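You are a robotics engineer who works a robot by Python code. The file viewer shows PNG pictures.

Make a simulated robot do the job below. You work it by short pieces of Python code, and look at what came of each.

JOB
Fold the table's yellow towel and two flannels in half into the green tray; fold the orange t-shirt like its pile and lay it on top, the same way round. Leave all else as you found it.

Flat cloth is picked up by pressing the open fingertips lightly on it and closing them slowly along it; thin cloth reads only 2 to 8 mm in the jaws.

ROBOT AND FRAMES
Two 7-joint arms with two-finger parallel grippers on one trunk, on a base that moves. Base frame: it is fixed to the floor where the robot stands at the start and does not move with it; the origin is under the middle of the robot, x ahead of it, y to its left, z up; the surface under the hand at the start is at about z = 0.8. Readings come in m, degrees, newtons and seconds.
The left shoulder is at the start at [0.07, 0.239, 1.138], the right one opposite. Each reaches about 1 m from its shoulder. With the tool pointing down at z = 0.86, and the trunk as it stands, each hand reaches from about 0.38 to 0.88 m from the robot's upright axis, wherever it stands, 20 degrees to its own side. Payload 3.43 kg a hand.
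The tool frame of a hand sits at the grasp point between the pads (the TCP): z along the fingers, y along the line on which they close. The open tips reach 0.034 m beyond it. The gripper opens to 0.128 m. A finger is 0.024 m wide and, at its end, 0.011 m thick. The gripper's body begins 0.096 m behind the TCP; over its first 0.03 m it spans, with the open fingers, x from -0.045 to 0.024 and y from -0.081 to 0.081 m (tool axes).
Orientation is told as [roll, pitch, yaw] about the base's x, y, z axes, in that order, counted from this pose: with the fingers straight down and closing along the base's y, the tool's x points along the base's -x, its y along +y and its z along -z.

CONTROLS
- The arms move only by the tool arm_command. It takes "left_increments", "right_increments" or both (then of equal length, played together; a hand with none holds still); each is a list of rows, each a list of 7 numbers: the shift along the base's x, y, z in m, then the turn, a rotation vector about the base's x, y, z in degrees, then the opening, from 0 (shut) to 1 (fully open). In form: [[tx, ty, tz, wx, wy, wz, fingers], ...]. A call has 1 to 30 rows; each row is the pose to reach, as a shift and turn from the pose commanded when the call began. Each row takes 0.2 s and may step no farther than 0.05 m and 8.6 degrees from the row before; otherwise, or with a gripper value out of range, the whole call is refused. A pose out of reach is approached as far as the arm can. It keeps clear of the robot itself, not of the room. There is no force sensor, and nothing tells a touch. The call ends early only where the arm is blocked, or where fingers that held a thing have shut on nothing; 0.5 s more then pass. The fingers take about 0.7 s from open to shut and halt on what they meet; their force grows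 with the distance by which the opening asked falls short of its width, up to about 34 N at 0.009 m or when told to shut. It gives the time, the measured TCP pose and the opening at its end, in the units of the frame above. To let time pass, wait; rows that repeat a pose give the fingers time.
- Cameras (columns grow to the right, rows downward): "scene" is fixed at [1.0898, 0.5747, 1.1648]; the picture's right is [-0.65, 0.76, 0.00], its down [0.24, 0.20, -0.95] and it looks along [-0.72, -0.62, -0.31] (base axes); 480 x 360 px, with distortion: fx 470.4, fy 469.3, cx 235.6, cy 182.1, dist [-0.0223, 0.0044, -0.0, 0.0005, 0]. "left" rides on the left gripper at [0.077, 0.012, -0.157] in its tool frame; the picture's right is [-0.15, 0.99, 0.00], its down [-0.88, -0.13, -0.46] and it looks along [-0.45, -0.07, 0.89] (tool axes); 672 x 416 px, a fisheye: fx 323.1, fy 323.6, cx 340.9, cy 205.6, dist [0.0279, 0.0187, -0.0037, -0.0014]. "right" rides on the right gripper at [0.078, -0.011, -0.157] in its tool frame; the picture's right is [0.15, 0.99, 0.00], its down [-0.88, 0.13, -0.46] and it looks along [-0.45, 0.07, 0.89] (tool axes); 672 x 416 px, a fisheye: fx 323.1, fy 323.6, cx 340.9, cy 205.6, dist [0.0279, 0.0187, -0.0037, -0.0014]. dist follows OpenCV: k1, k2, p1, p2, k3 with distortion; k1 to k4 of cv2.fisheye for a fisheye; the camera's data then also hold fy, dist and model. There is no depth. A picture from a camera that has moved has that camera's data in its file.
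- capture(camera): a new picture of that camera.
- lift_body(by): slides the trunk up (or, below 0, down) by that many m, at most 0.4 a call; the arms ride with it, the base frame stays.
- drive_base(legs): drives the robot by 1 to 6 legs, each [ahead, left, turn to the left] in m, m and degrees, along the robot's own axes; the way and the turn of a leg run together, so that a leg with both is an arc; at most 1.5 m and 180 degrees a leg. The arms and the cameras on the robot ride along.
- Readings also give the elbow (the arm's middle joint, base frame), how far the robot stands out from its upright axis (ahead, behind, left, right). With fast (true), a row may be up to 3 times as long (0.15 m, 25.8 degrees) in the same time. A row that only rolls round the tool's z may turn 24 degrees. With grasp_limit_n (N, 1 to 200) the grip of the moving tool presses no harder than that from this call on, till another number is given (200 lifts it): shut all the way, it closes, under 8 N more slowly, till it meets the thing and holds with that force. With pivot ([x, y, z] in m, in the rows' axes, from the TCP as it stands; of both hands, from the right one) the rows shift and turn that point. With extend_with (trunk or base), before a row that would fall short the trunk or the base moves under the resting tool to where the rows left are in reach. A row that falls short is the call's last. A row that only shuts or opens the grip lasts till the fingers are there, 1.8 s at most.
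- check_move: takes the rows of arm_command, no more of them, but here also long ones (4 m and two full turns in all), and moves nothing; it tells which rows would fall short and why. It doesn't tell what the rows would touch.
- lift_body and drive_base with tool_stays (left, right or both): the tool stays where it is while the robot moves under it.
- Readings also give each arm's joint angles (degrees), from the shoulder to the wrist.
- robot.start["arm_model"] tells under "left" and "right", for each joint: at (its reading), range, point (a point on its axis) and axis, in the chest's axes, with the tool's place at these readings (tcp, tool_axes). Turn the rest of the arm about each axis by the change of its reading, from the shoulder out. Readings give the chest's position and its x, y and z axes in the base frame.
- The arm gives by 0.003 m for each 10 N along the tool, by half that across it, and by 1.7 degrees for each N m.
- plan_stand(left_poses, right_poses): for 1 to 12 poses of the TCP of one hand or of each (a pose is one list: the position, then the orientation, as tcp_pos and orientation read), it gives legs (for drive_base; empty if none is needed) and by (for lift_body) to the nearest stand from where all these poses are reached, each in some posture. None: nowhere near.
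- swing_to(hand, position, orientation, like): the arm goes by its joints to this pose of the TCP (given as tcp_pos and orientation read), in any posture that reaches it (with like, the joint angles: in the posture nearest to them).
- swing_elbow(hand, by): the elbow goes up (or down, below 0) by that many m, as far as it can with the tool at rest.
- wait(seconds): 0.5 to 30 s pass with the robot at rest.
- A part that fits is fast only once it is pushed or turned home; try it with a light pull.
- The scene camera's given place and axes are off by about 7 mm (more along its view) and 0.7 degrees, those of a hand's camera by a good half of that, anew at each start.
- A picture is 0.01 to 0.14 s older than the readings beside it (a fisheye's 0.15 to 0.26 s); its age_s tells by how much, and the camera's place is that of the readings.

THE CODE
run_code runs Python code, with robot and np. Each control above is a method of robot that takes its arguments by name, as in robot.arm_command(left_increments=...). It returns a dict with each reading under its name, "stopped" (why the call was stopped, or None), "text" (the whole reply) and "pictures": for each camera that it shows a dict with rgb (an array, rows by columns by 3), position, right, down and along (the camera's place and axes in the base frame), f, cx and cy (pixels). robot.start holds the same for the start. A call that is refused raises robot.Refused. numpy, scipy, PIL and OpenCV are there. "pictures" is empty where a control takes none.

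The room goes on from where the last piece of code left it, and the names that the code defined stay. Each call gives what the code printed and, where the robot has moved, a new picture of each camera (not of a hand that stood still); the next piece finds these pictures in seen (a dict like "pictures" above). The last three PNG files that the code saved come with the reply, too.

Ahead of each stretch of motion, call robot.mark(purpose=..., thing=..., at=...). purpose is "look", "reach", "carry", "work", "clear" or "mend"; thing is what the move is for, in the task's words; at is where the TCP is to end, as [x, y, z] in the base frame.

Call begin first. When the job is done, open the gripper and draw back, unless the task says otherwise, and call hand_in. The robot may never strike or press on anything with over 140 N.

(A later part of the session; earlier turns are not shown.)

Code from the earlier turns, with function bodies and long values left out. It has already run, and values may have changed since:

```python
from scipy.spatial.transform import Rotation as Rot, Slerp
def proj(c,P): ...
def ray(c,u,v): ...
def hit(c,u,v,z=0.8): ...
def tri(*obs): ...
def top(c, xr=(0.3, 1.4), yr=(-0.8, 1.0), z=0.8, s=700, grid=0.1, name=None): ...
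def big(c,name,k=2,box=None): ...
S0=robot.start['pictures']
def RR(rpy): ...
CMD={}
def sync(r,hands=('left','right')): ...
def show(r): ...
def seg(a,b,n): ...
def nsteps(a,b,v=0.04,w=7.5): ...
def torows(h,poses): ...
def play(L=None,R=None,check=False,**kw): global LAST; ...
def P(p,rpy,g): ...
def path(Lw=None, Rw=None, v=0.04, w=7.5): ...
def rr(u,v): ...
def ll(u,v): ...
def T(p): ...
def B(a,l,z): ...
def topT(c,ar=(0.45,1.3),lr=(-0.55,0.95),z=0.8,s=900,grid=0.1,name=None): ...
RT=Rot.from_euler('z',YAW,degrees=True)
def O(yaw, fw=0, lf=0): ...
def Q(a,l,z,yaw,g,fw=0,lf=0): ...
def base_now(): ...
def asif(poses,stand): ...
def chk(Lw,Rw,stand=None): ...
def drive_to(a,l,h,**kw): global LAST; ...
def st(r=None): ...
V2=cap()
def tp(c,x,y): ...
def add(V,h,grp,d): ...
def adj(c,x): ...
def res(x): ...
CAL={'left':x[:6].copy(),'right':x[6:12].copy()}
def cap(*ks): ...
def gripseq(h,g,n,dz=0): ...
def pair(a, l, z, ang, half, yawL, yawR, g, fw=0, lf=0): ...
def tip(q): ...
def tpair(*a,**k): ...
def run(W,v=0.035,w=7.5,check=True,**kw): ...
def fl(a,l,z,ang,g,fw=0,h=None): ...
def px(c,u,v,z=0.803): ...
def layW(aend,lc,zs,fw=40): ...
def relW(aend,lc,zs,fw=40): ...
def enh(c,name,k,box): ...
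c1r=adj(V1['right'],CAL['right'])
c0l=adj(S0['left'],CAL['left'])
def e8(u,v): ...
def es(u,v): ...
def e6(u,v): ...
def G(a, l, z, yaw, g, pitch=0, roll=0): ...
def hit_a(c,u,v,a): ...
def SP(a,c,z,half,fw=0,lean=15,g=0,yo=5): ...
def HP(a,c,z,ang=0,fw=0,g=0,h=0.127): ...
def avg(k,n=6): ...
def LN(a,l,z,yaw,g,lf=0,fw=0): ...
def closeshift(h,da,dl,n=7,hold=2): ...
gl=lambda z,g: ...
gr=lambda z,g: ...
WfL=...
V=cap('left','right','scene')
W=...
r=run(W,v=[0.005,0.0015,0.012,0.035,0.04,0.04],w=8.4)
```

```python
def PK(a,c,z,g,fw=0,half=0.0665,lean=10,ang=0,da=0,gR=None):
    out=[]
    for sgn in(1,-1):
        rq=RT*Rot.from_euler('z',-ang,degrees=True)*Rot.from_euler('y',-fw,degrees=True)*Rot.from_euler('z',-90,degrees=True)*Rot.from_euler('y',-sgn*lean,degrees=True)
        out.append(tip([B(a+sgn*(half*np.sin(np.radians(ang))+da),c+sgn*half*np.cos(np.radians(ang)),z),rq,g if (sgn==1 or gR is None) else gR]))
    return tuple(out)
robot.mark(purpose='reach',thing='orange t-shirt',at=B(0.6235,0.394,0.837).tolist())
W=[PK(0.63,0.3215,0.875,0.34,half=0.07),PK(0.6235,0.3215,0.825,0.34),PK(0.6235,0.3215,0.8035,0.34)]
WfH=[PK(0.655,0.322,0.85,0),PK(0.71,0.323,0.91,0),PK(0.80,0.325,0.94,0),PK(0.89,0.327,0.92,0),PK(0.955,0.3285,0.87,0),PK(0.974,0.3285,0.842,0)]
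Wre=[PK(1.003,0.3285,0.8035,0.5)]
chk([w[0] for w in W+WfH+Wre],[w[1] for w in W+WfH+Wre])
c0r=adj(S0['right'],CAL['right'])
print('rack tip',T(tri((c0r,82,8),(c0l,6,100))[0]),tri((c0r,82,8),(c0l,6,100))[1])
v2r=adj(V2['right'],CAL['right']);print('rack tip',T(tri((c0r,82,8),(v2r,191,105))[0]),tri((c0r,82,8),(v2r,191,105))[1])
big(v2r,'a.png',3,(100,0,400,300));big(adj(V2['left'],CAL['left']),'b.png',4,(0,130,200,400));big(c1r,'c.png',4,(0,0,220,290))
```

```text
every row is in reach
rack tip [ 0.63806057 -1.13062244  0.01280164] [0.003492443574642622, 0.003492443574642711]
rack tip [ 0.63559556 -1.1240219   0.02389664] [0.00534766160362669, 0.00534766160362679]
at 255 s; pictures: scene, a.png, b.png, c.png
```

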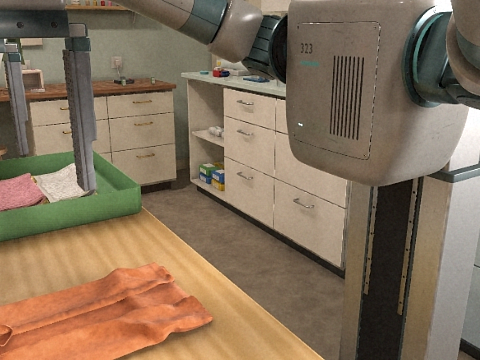

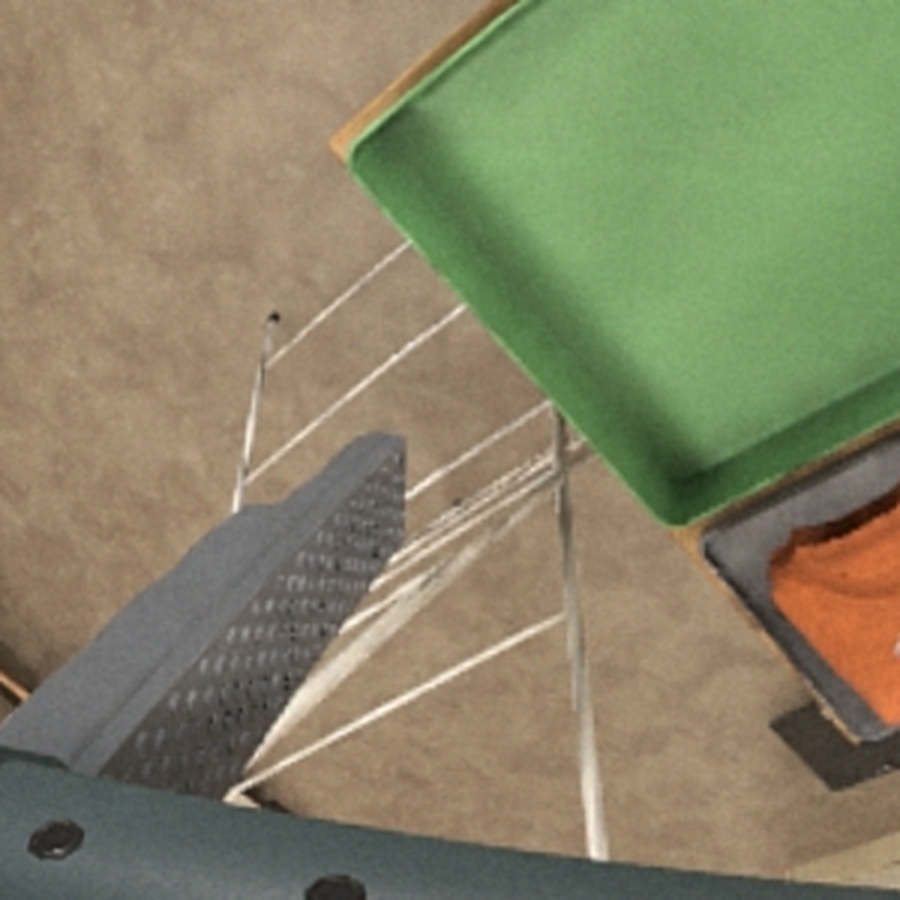

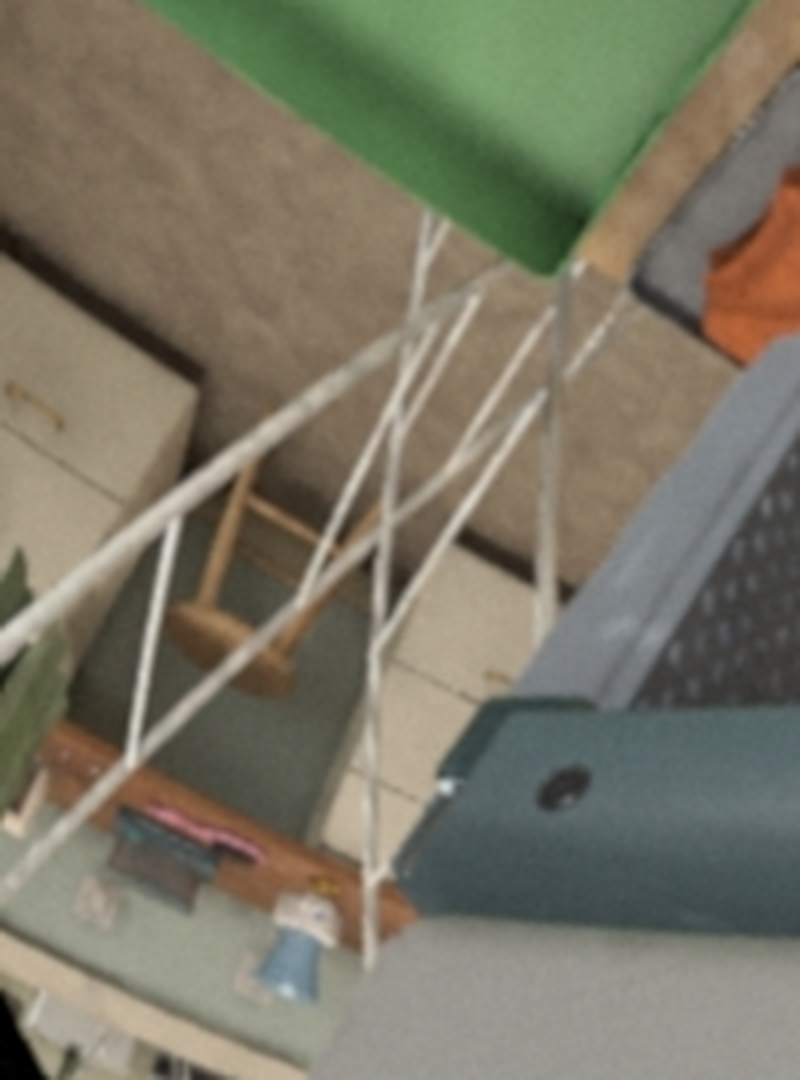

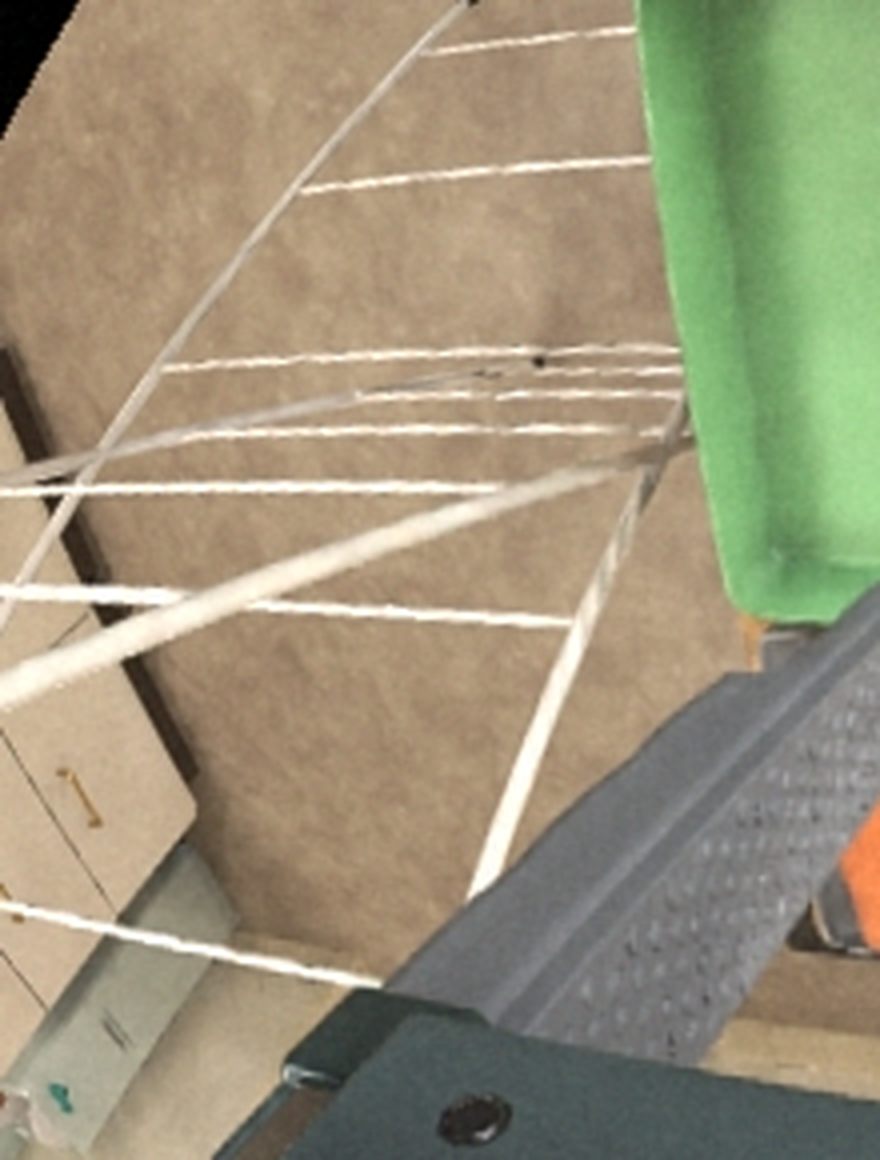

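```python
v2l=adj(V2['left'],CAL['left'])
for k,o in {'cross':((c1r,166,112),(v2r,287,157)),'rung far pole':((c1r,144,156),(v2r,288,206)),'rung near pole':((c1r,126,122),(v2l,44,259))}.items():
    p,e=tri(*o);print(k,T(p).round(3),np.round(e,4))
def hit_l(c,u,v,l):
    d=T(ray(c,u,v));p=T(c['position']);return (p+d*(l-p[1])/d[1]).round(3)
for l in(-0.55,-0.6):print(hit_l(c1r,0,172,l),hit_l(v2l,0,292,l),hit_l(v2l,60,243,l))
r=run(W,v=[0.04,0.02,0.007])
```

```text
cross [ 0.86  -0.518  0.718] [0.0014 0.0014]
rung far pole [ 0.939 -0.559  0.81 ] [0.0036 0.0036]
rung near pole [ 0.731 -0.4    1.08 ] [0.0491 0.0491]
[ 0.707 -0.55   1.173] [ 0.693 -0.55   1.184] [ 0.759 -0.55   0.997]
[ 0.73  -0.6    1.148] [ 0.684 -0.6    1.17 ] [ 0.753 -0.6    0.972]
every row is in reach
left T [0.6231 0.395  0.8391] cmd [0.6235 0.3939 0.837 ] [  0.2 -10.1 -90.1] gap 0.0432 j [94.5, 34.4, -107.9, 133.3, 80.0, -66.5, 9.6]
right T [0.623  0.2513 0.8391] cmd [0.6235 0.2491 0.837 ] [  0.    9.8 -90. ] gap 0.043 j [104.3, 25.5, -119.0, 131.5, -98.5, 55.1, 15.8]
t 257.8 None
at 258 s; pictures: scene, right, left
```

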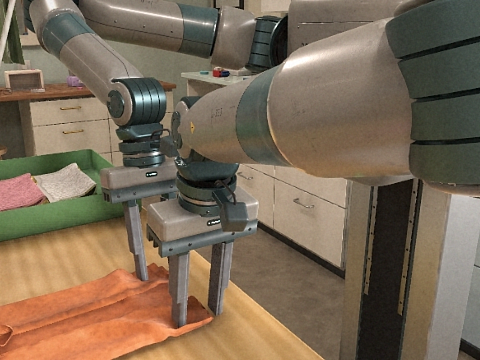

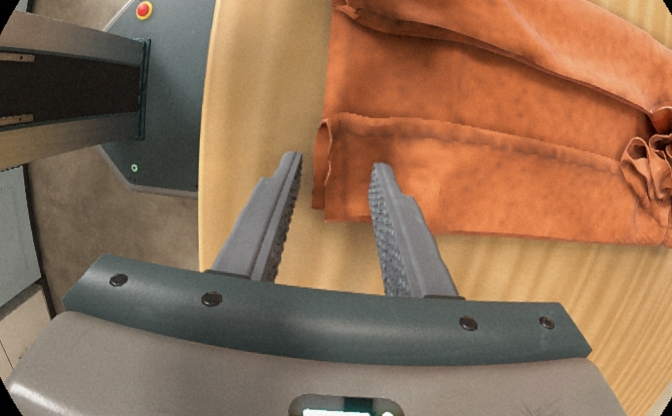

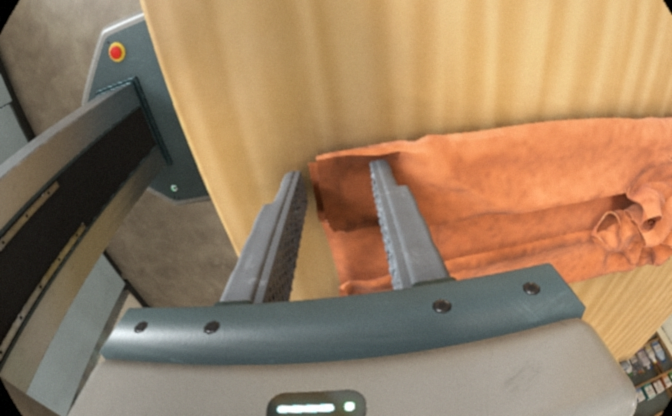

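```python
robot.mark(purpose='work',thing='orange t-shirt',at=B(0.974,0.40,0.875).tolist())
r=play(closeshift('left',0.012,0,hold=2),closeshift('right',0.012,0,hold=2));st()
if min(r['left_finger_gap'],r['right_finger_gap'])>0.003:
    r=run(WfH[:2],v=[0.018,0.025])
V=cap('left','right','scene');big(V['scene'],'a.png',3,(0,120,320,360))
```

```text
left T [0.6344 0.395  0.8392] cmd [0.6355 0.3939 0.837 ] [  0.2 -10.1 -90. ] gap 0.005 j [94.6, 34.4, -107.7, 131.4, 81.1, -66.3, 7.5]
right T [0.6343 0.2517 0.8389] cmd [0.6355 0.2491 0.837 ] [  0.2   9.9 -89.9] gap 0.0035 j [104.1, 25.8, -118.9, 129.7, -97.3, 55.0, 13.3]
t 259.7 None
every row is in reach
left T [0.7096 0.3968 0.9434] cmd [0.71   0.3954 0.9435] [  0.  -10.  -89.9] gap 0.005 j [104.1, 34.7, -101.2, 119.0, 99.9, -71.8, -7.9]
right T [0.7095 0.2526 0.9437] cmd [0.71   0.2506 0.9435] [  0.2   9.9 -89.9] gap 0.0035 j [113.0, 27.7, -112.3, 117.6, -75.7, 61.4, -6.5]
t 262.2 None
at 262 s; pictures: scene, right, left, a.png
```

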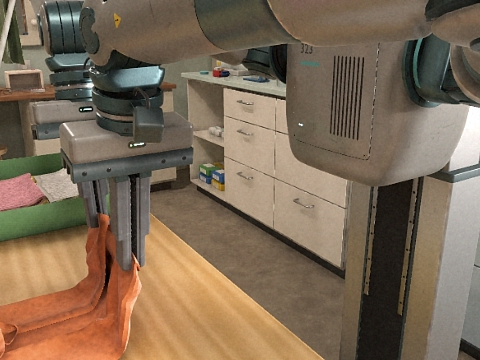

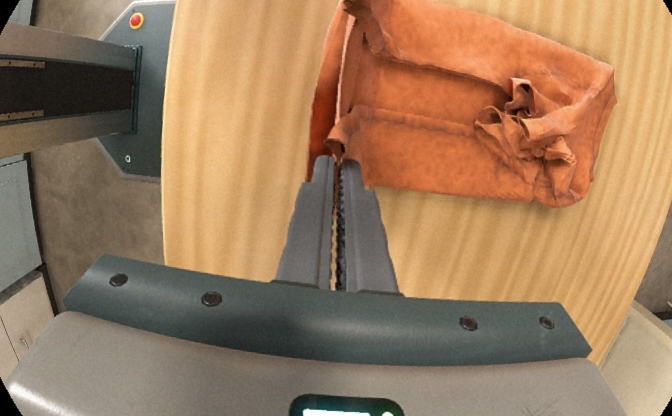

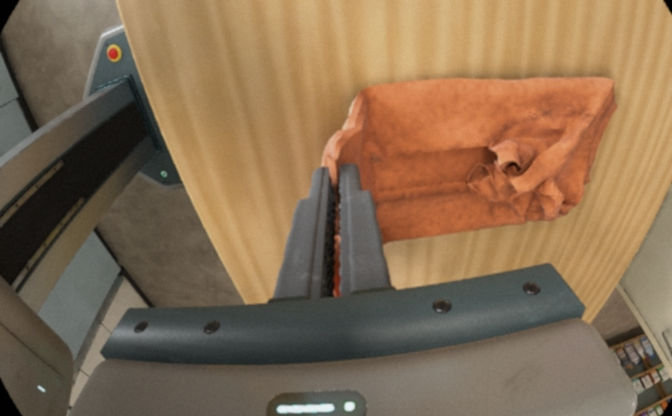

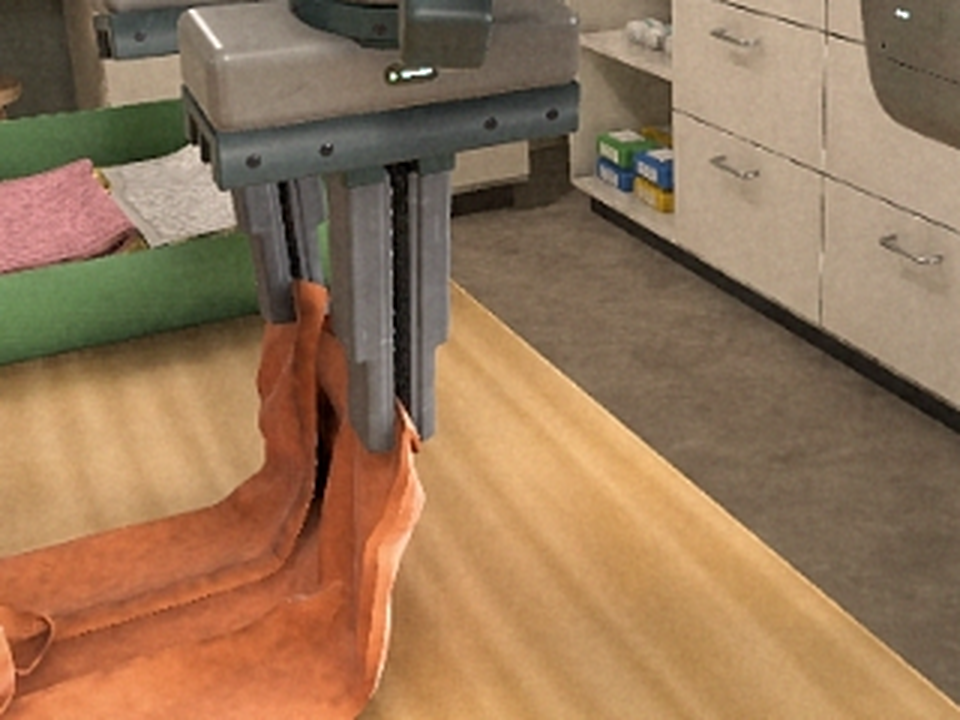

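```python
print(px(V['left'],612,78,0.81),px(V['left'],617,108,0.805),px(V['right'],613,67,0.81),px(V['right'],616,98,0.805),px(V['right'],583,190,0.81))
WfH=[PK(0.80,0.325,0.94,0),PK(0.885,0.327,0.92,0),PK(0.945,0.3285,0.872,0),PK(0.963,0.3285,0.845,0)]
r=run(WfH,v=[0.025,0.025,0.025,0.015])
V=cap('left','right','scene');topT(V['left'],(0.7,1.1),(0.15,0.55),z=0.815,s=2000,grid=0.05,name='a.png');topT(V['right'],(0.7,1.1),(0.15,0.55),z=0.815,s=2000,grid=0.05,name='b.png')
```

```text
[1.0101 0.4184 0.81  ] [1.0345 0.3806 0.805 ] [1.0121 0.4148 0.81  ] [1.031 0.382 0.805] [1.004  0.2632 0.81  ]
every row is in reach
left T [0.9628 0.4017 0.8785] cmd [0.963  0.4009 0.8785] [  0.  -10.  -89.9] gap 0.005 j [92.7, 17.1, -100.4, 60.0, 104.5, -76.2, -49.3]
right T [0.9626 0.2568 0.8782] cmd [0.963  0.2561 0.8785] [  0.2   9.9 -89.9] gap 0.0035 j [96.1, 12.0, -108.7, 58.0, -68.3, 71.5, -48.1]
t 265.9 None
at 266 s; pictures: scene, right, left, a.png, b.png
```

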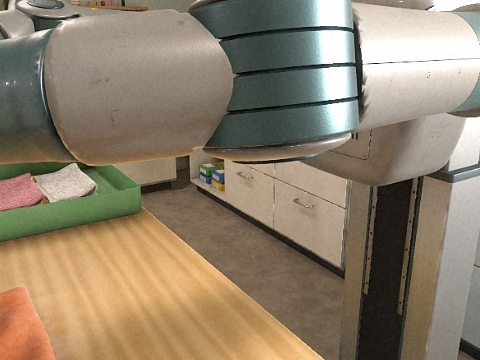

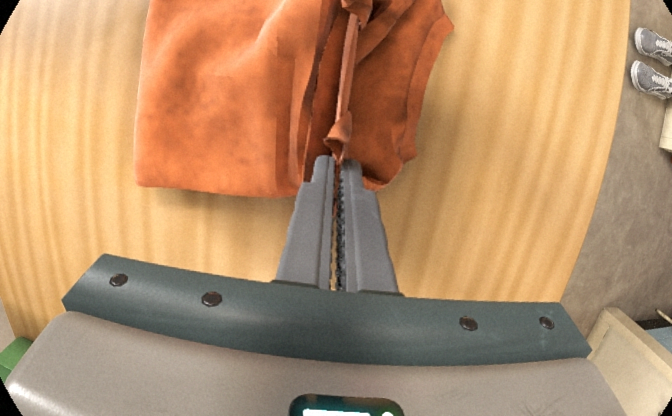

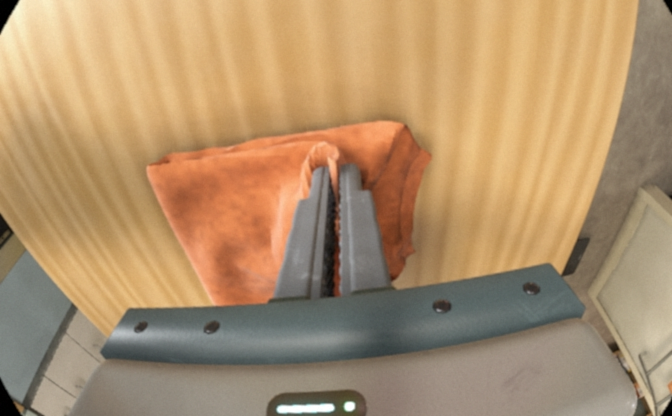

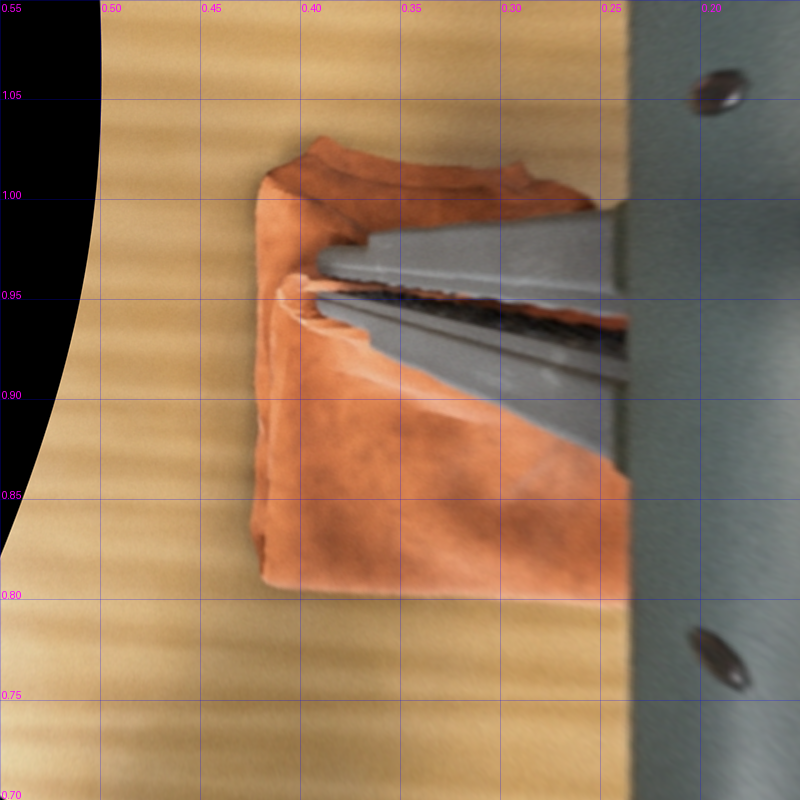

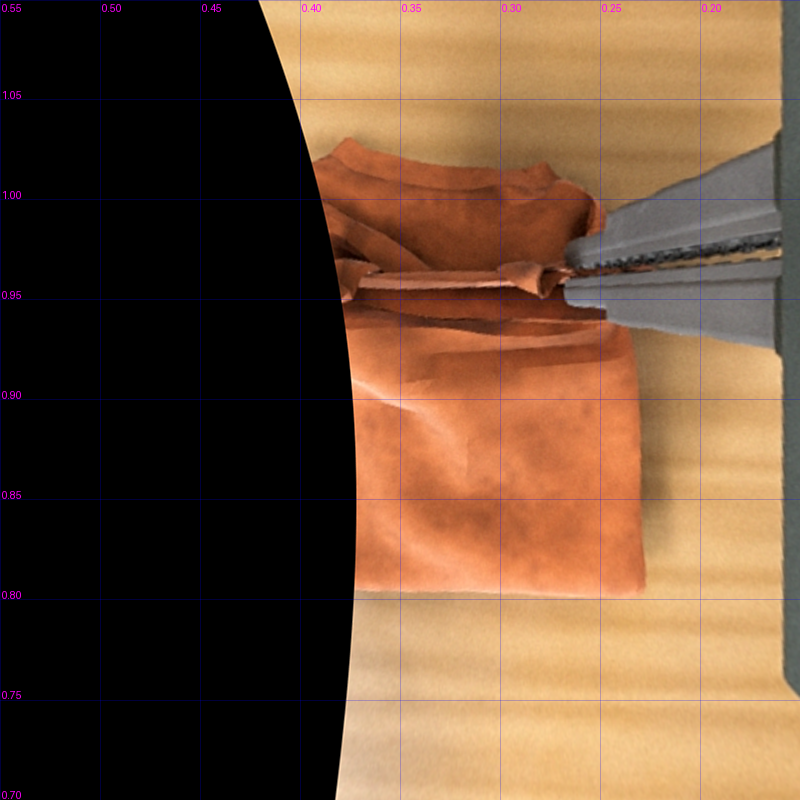

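```python
W=[PK(0.977,0.3285,0.840,0),PK(0.9985,0.3285,0.843,0.53,da=0.0055,gR=0.42)]
r=run(W,v=[0.008,0.005])
V=cap('left','right');topT(V['left'],(0.75,1.1),(0.18,0.48),z=0.82,s=2600,grid=0.02,name='a.png');topT(V['right'],(0.75,1.1),(0.18,0.48),z=0.82,s=2600,grid=0.02,name='b.png')
```

```text
every row is in reach
left T [1.0037 0.4023 0.8766] cmd [1.004  0.4009 0.8765] [ -0.1 -10.1 -90. ] gap 0.0678 j [90.7, 10.3, -98.3, 42.6, 105.1, -79.6, -59.5]
right T [0.9931 0.2575 0.8765] cmd [0.993  0.2561 0.8765] [ -0.3   9.9 -89.8] gap 0.0537 j [93.8, 7.0, -107.3, 44.4, -66.9, 75.4, -56.0]
t 269.0 None
at 269 s; pictures: scene, right, left, a.png, b.png
```

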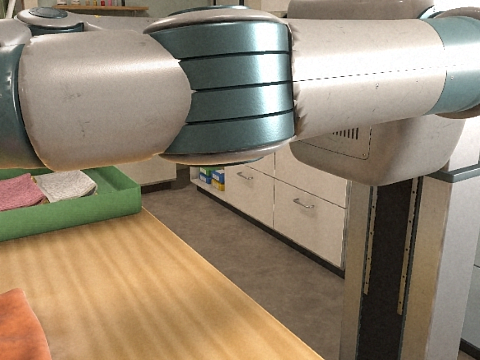

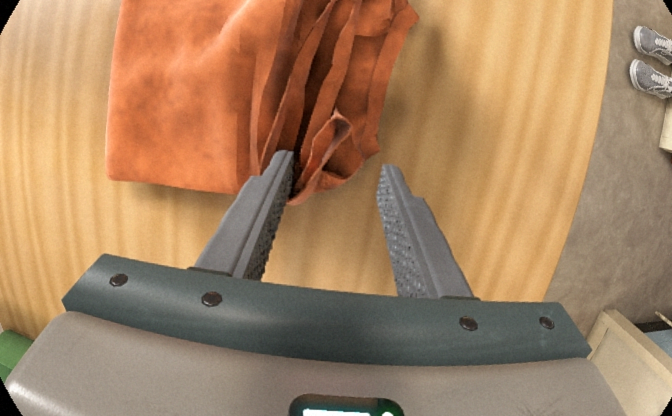

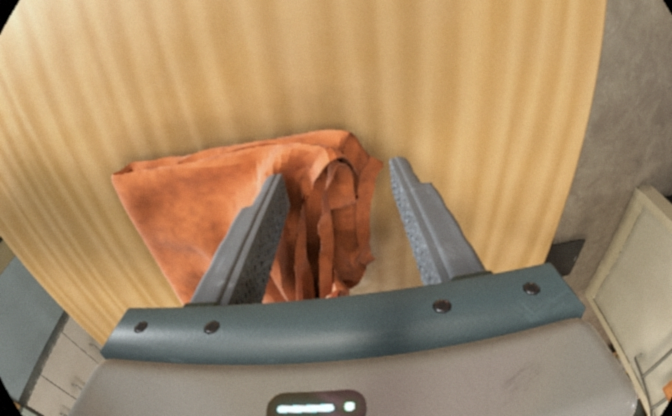

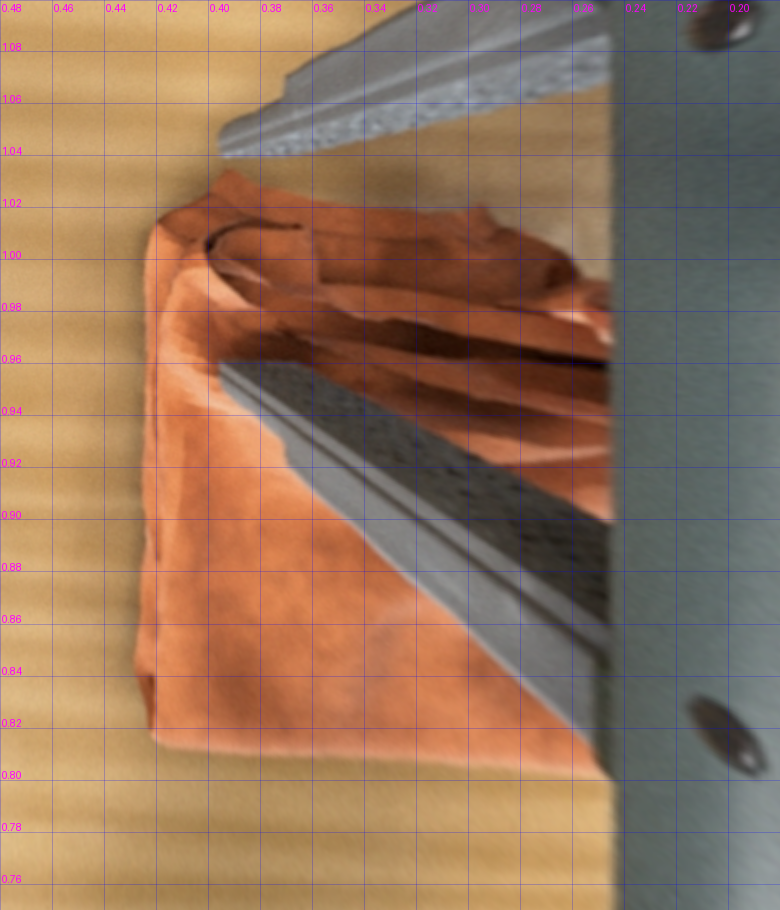

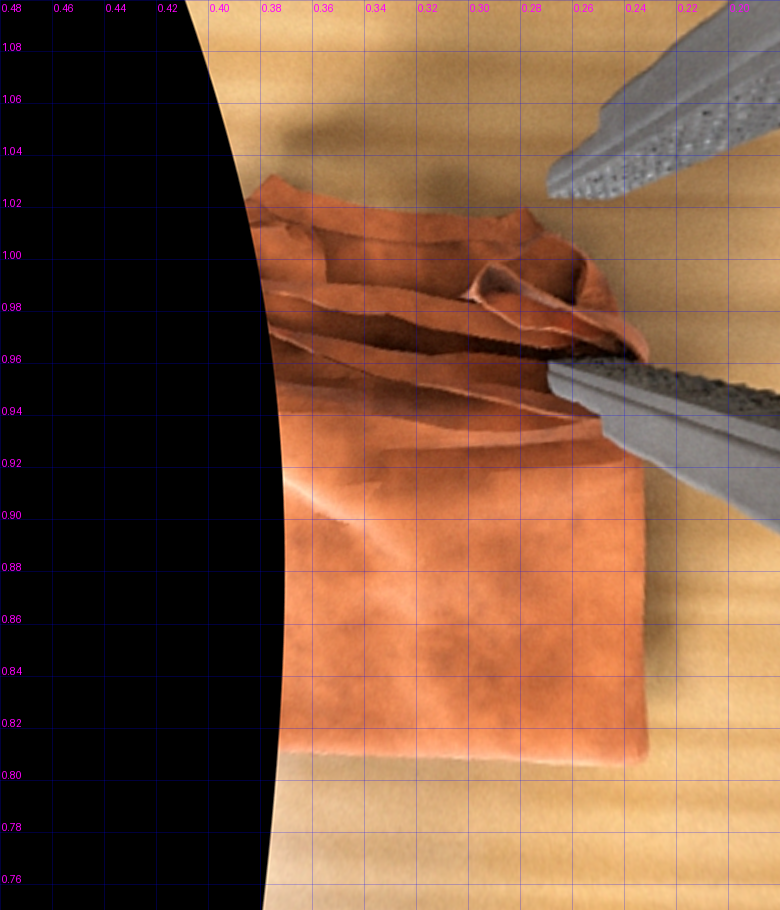

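```python
robot.mark(purpose='reach',thing='orange t-shirt',at=B(1.005,0.40,0.84).tolist())
W=[PK(0.9955,0.3285,0.838,0.54,fw=-4,da=0.0075,gR=0.48),PK(0.9955,0.3285,0.818,0.54,fw=-5,da=0.0075,gR=0.48),PK(0.9955,0.3285,0.8055,0.54,fw=-5,da=0.0075,gR=0.48)]
r=run(W,v=[0.005,0.01,0.006])
V=cap('left','right');big(V['left'],'a.png',4,(200,80,470,310));big(V['right'],'b.png',4,(200,0,470,260))
```

```text
every row is in reach
left T [1.0081 0.4018 0.8399] cmd [1.0059 0.4009 0.8389] [ -5.3  -9.9 -89.1] gap 0.0678 j [86.3, 0.7, -96.7, 19.9, 106.1, -85.7, -71.7]
right T [0.9905 0.2569 0.8416] cmd [0.9909 0.2561 0.8389] [ -5.1   9.9 -91. ] gap 0.062 j [89.4, 2.7, -106.5, 33.0, -65.1, 79.9, -61.9]
t 271.0 None
at 271 s; pictures: scene, right, left, a.png, b.png
```

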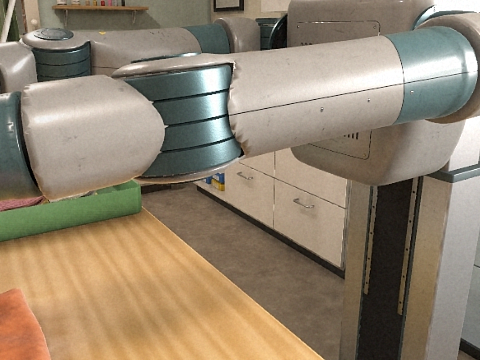

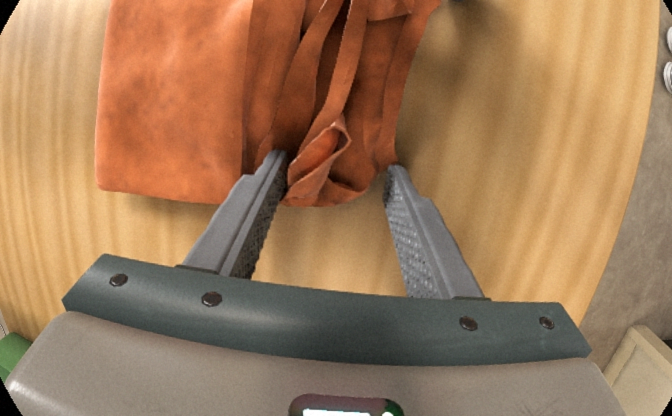

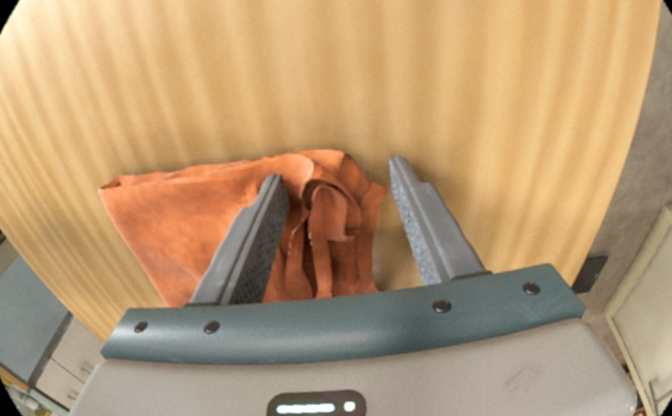

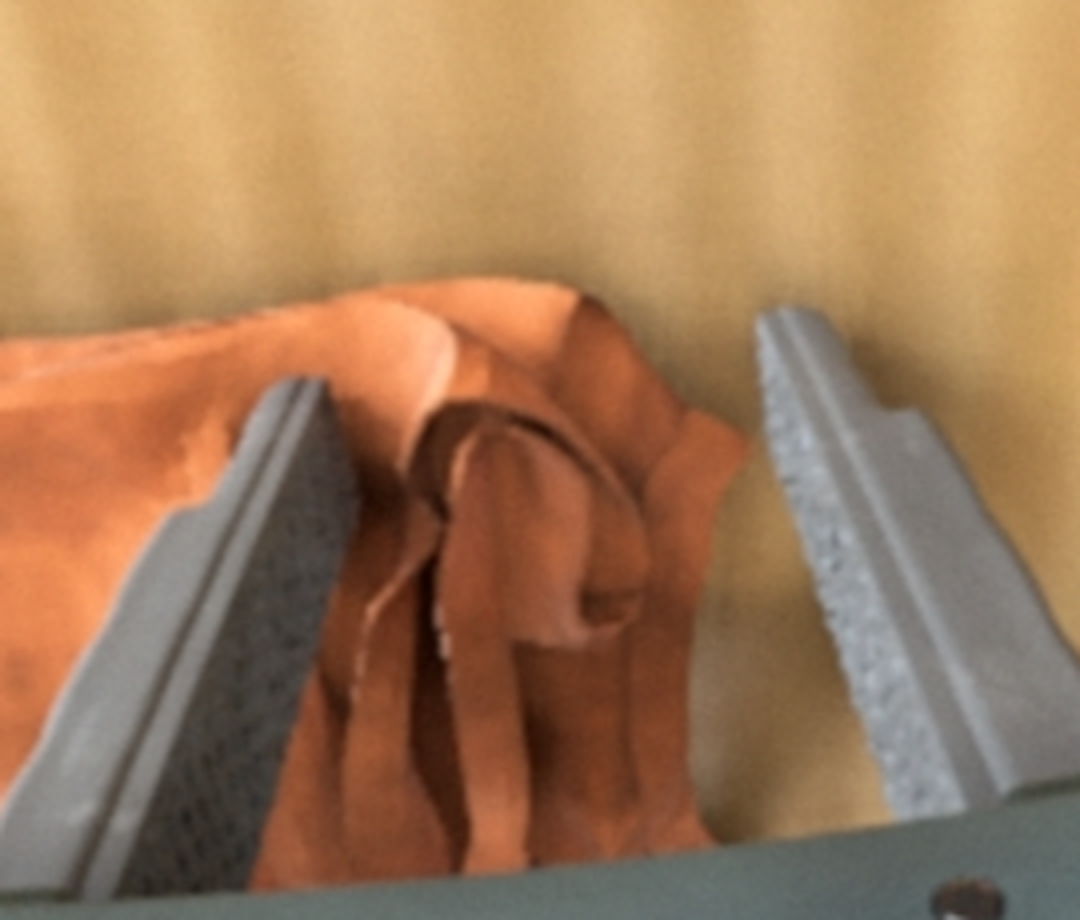

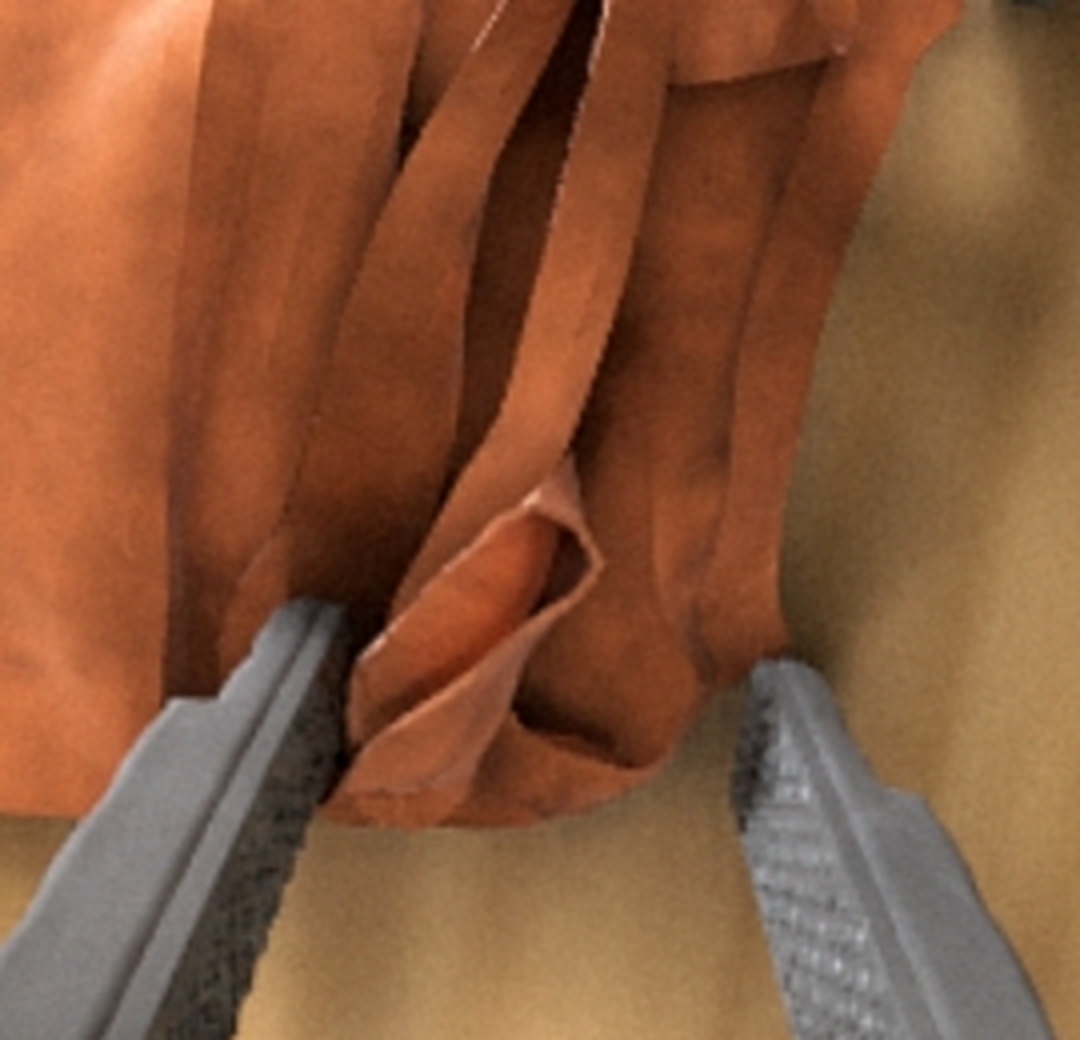

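```python
def closeshift(h,da,dl,n=7,hold=2,dz=0):
    p,rq,g0=CMD[h];d=B(da,dl,dz)
    s=[[p+d*t,rq,g0*(1-t)] for t in np.arange(1,n+1)/n];return s+[s[-1]]*hold
robot.mark(purpose='carry',thing='orange t-shirt',at=B(0.98,-0.225,0.885).tolist())
r=play(closeshift('left',-0.022,0,n=9,hold=2,dz=-0.0025),closeshift('right',-0.018,0,n=9,hold=2,dz=-0.002));st()
V=cap('left','right');big(V['left'],'a.png',4,(200,80,470,310));big(V['right'],'b.png',4,(200,0,470,260))
```

```text
left T [0.9847 0.4023 0.8411] cmd [0.9839 0.4009 0.8364] [ -5.1 -10.3 -89. ] gap 0.0067 j [87.9, 9.3, -99.4, 40.0, 107.6, -81.2, -60.9]
right T [0.9742 0.2574 0.8428] cmd [0.9729 0.2561 0.8369] [ -4.7   9.9 -90.7] gap 0.0043 j [90.7, 6.6, -107.0, 43.1, -66.1, 77.1, -56.6]
t 273.7 None
at 274 s; pictures: scene, right, left, a.png, b.png
```

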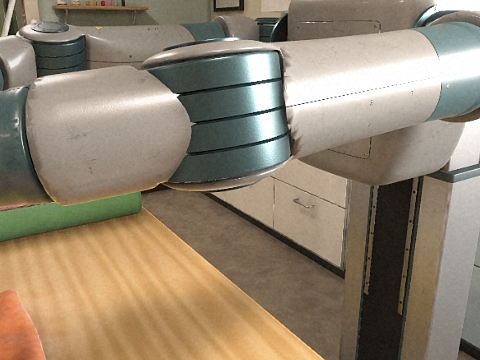

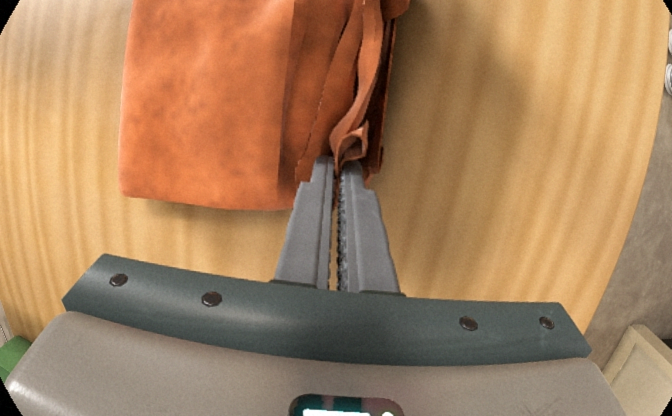

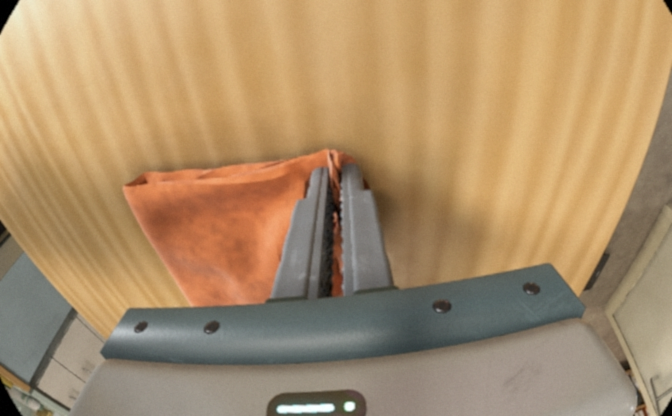

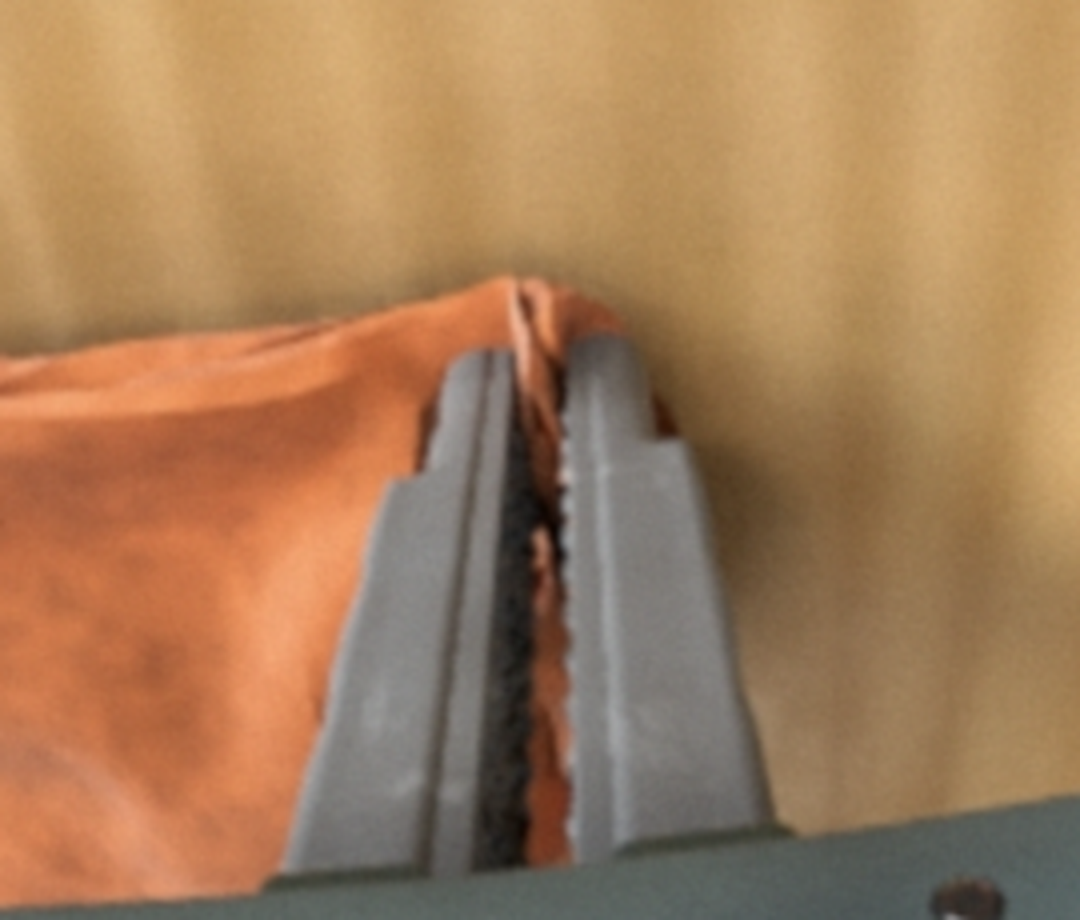

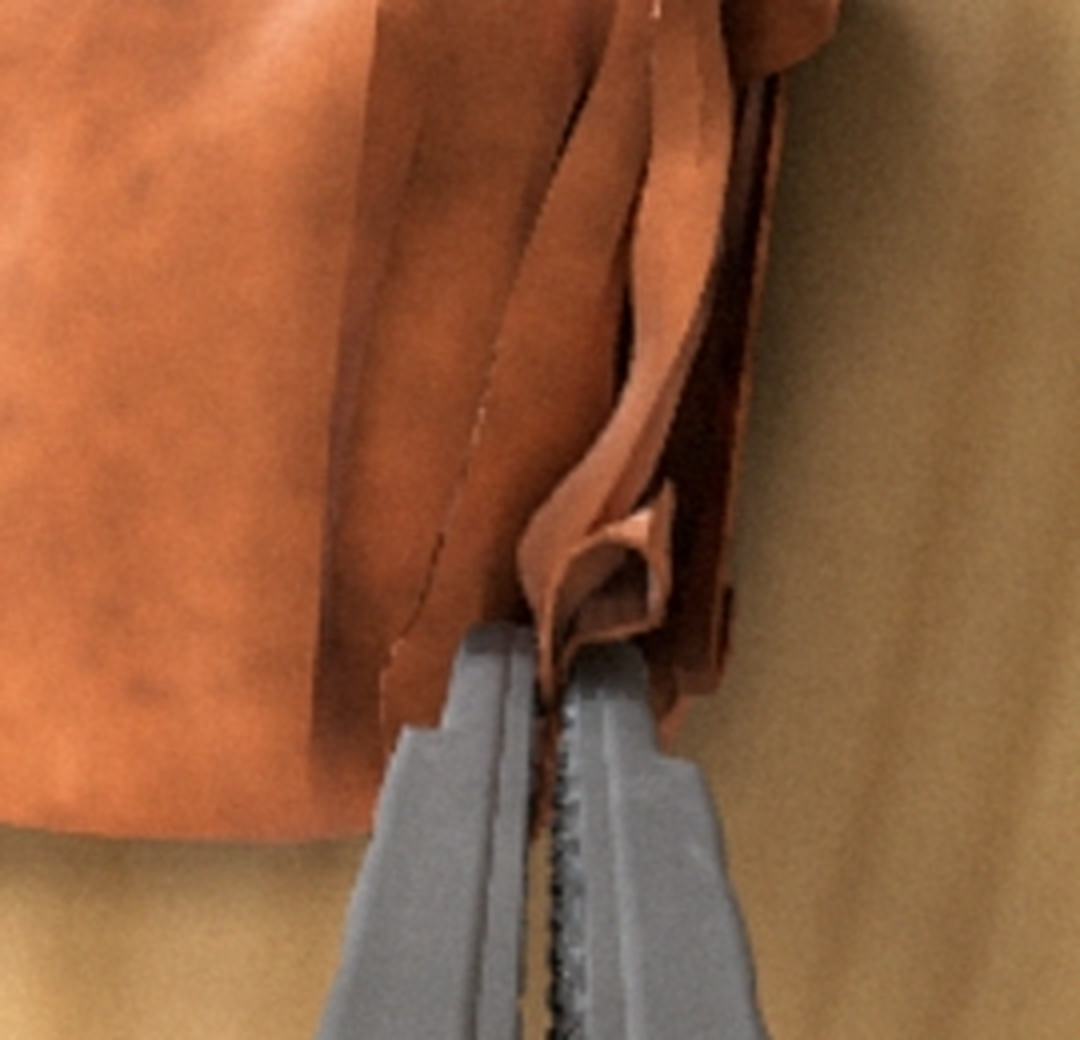

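```python
def shiftpose(h,da,dl,dz,g=None):
    p,rq,g0=CMD[h];return [p+B(da,dl,dz),rq,g0 if g is None else g]
W=[(shiftpose('left',-0.008,0,0.05),shiftpose('right',-0.008,0,0.05))]
r=run(W,v=[0.015])
V=cap('left','right');big(V['left'],'a.png',4,(200,80,470,310));big(V['right'],'b.png',4,(200,0,470,260))
```

```text
every row is in reach
left T [0.9758 0.4024 0.8867] cmd [0.9759 0.4009 0.8864] [ -5.3 -10.1 -89.1] gap 0.0063 j [91.4, 12.0, -97.7, 46.5, 107.3, -84.1, -56.7]
right T [0.9649 0.257  0.8873] cmd [0.9649 0.2561 0.8869] [ -5.1   9.7 -90.8] gap 0.0043 j [94.7, 8.8, -106.1, 48.7, -65.5, 79.4, -53.0]
t 275.1 None
at 275 s; pictures: scene, right, left, a.png, b.png
```

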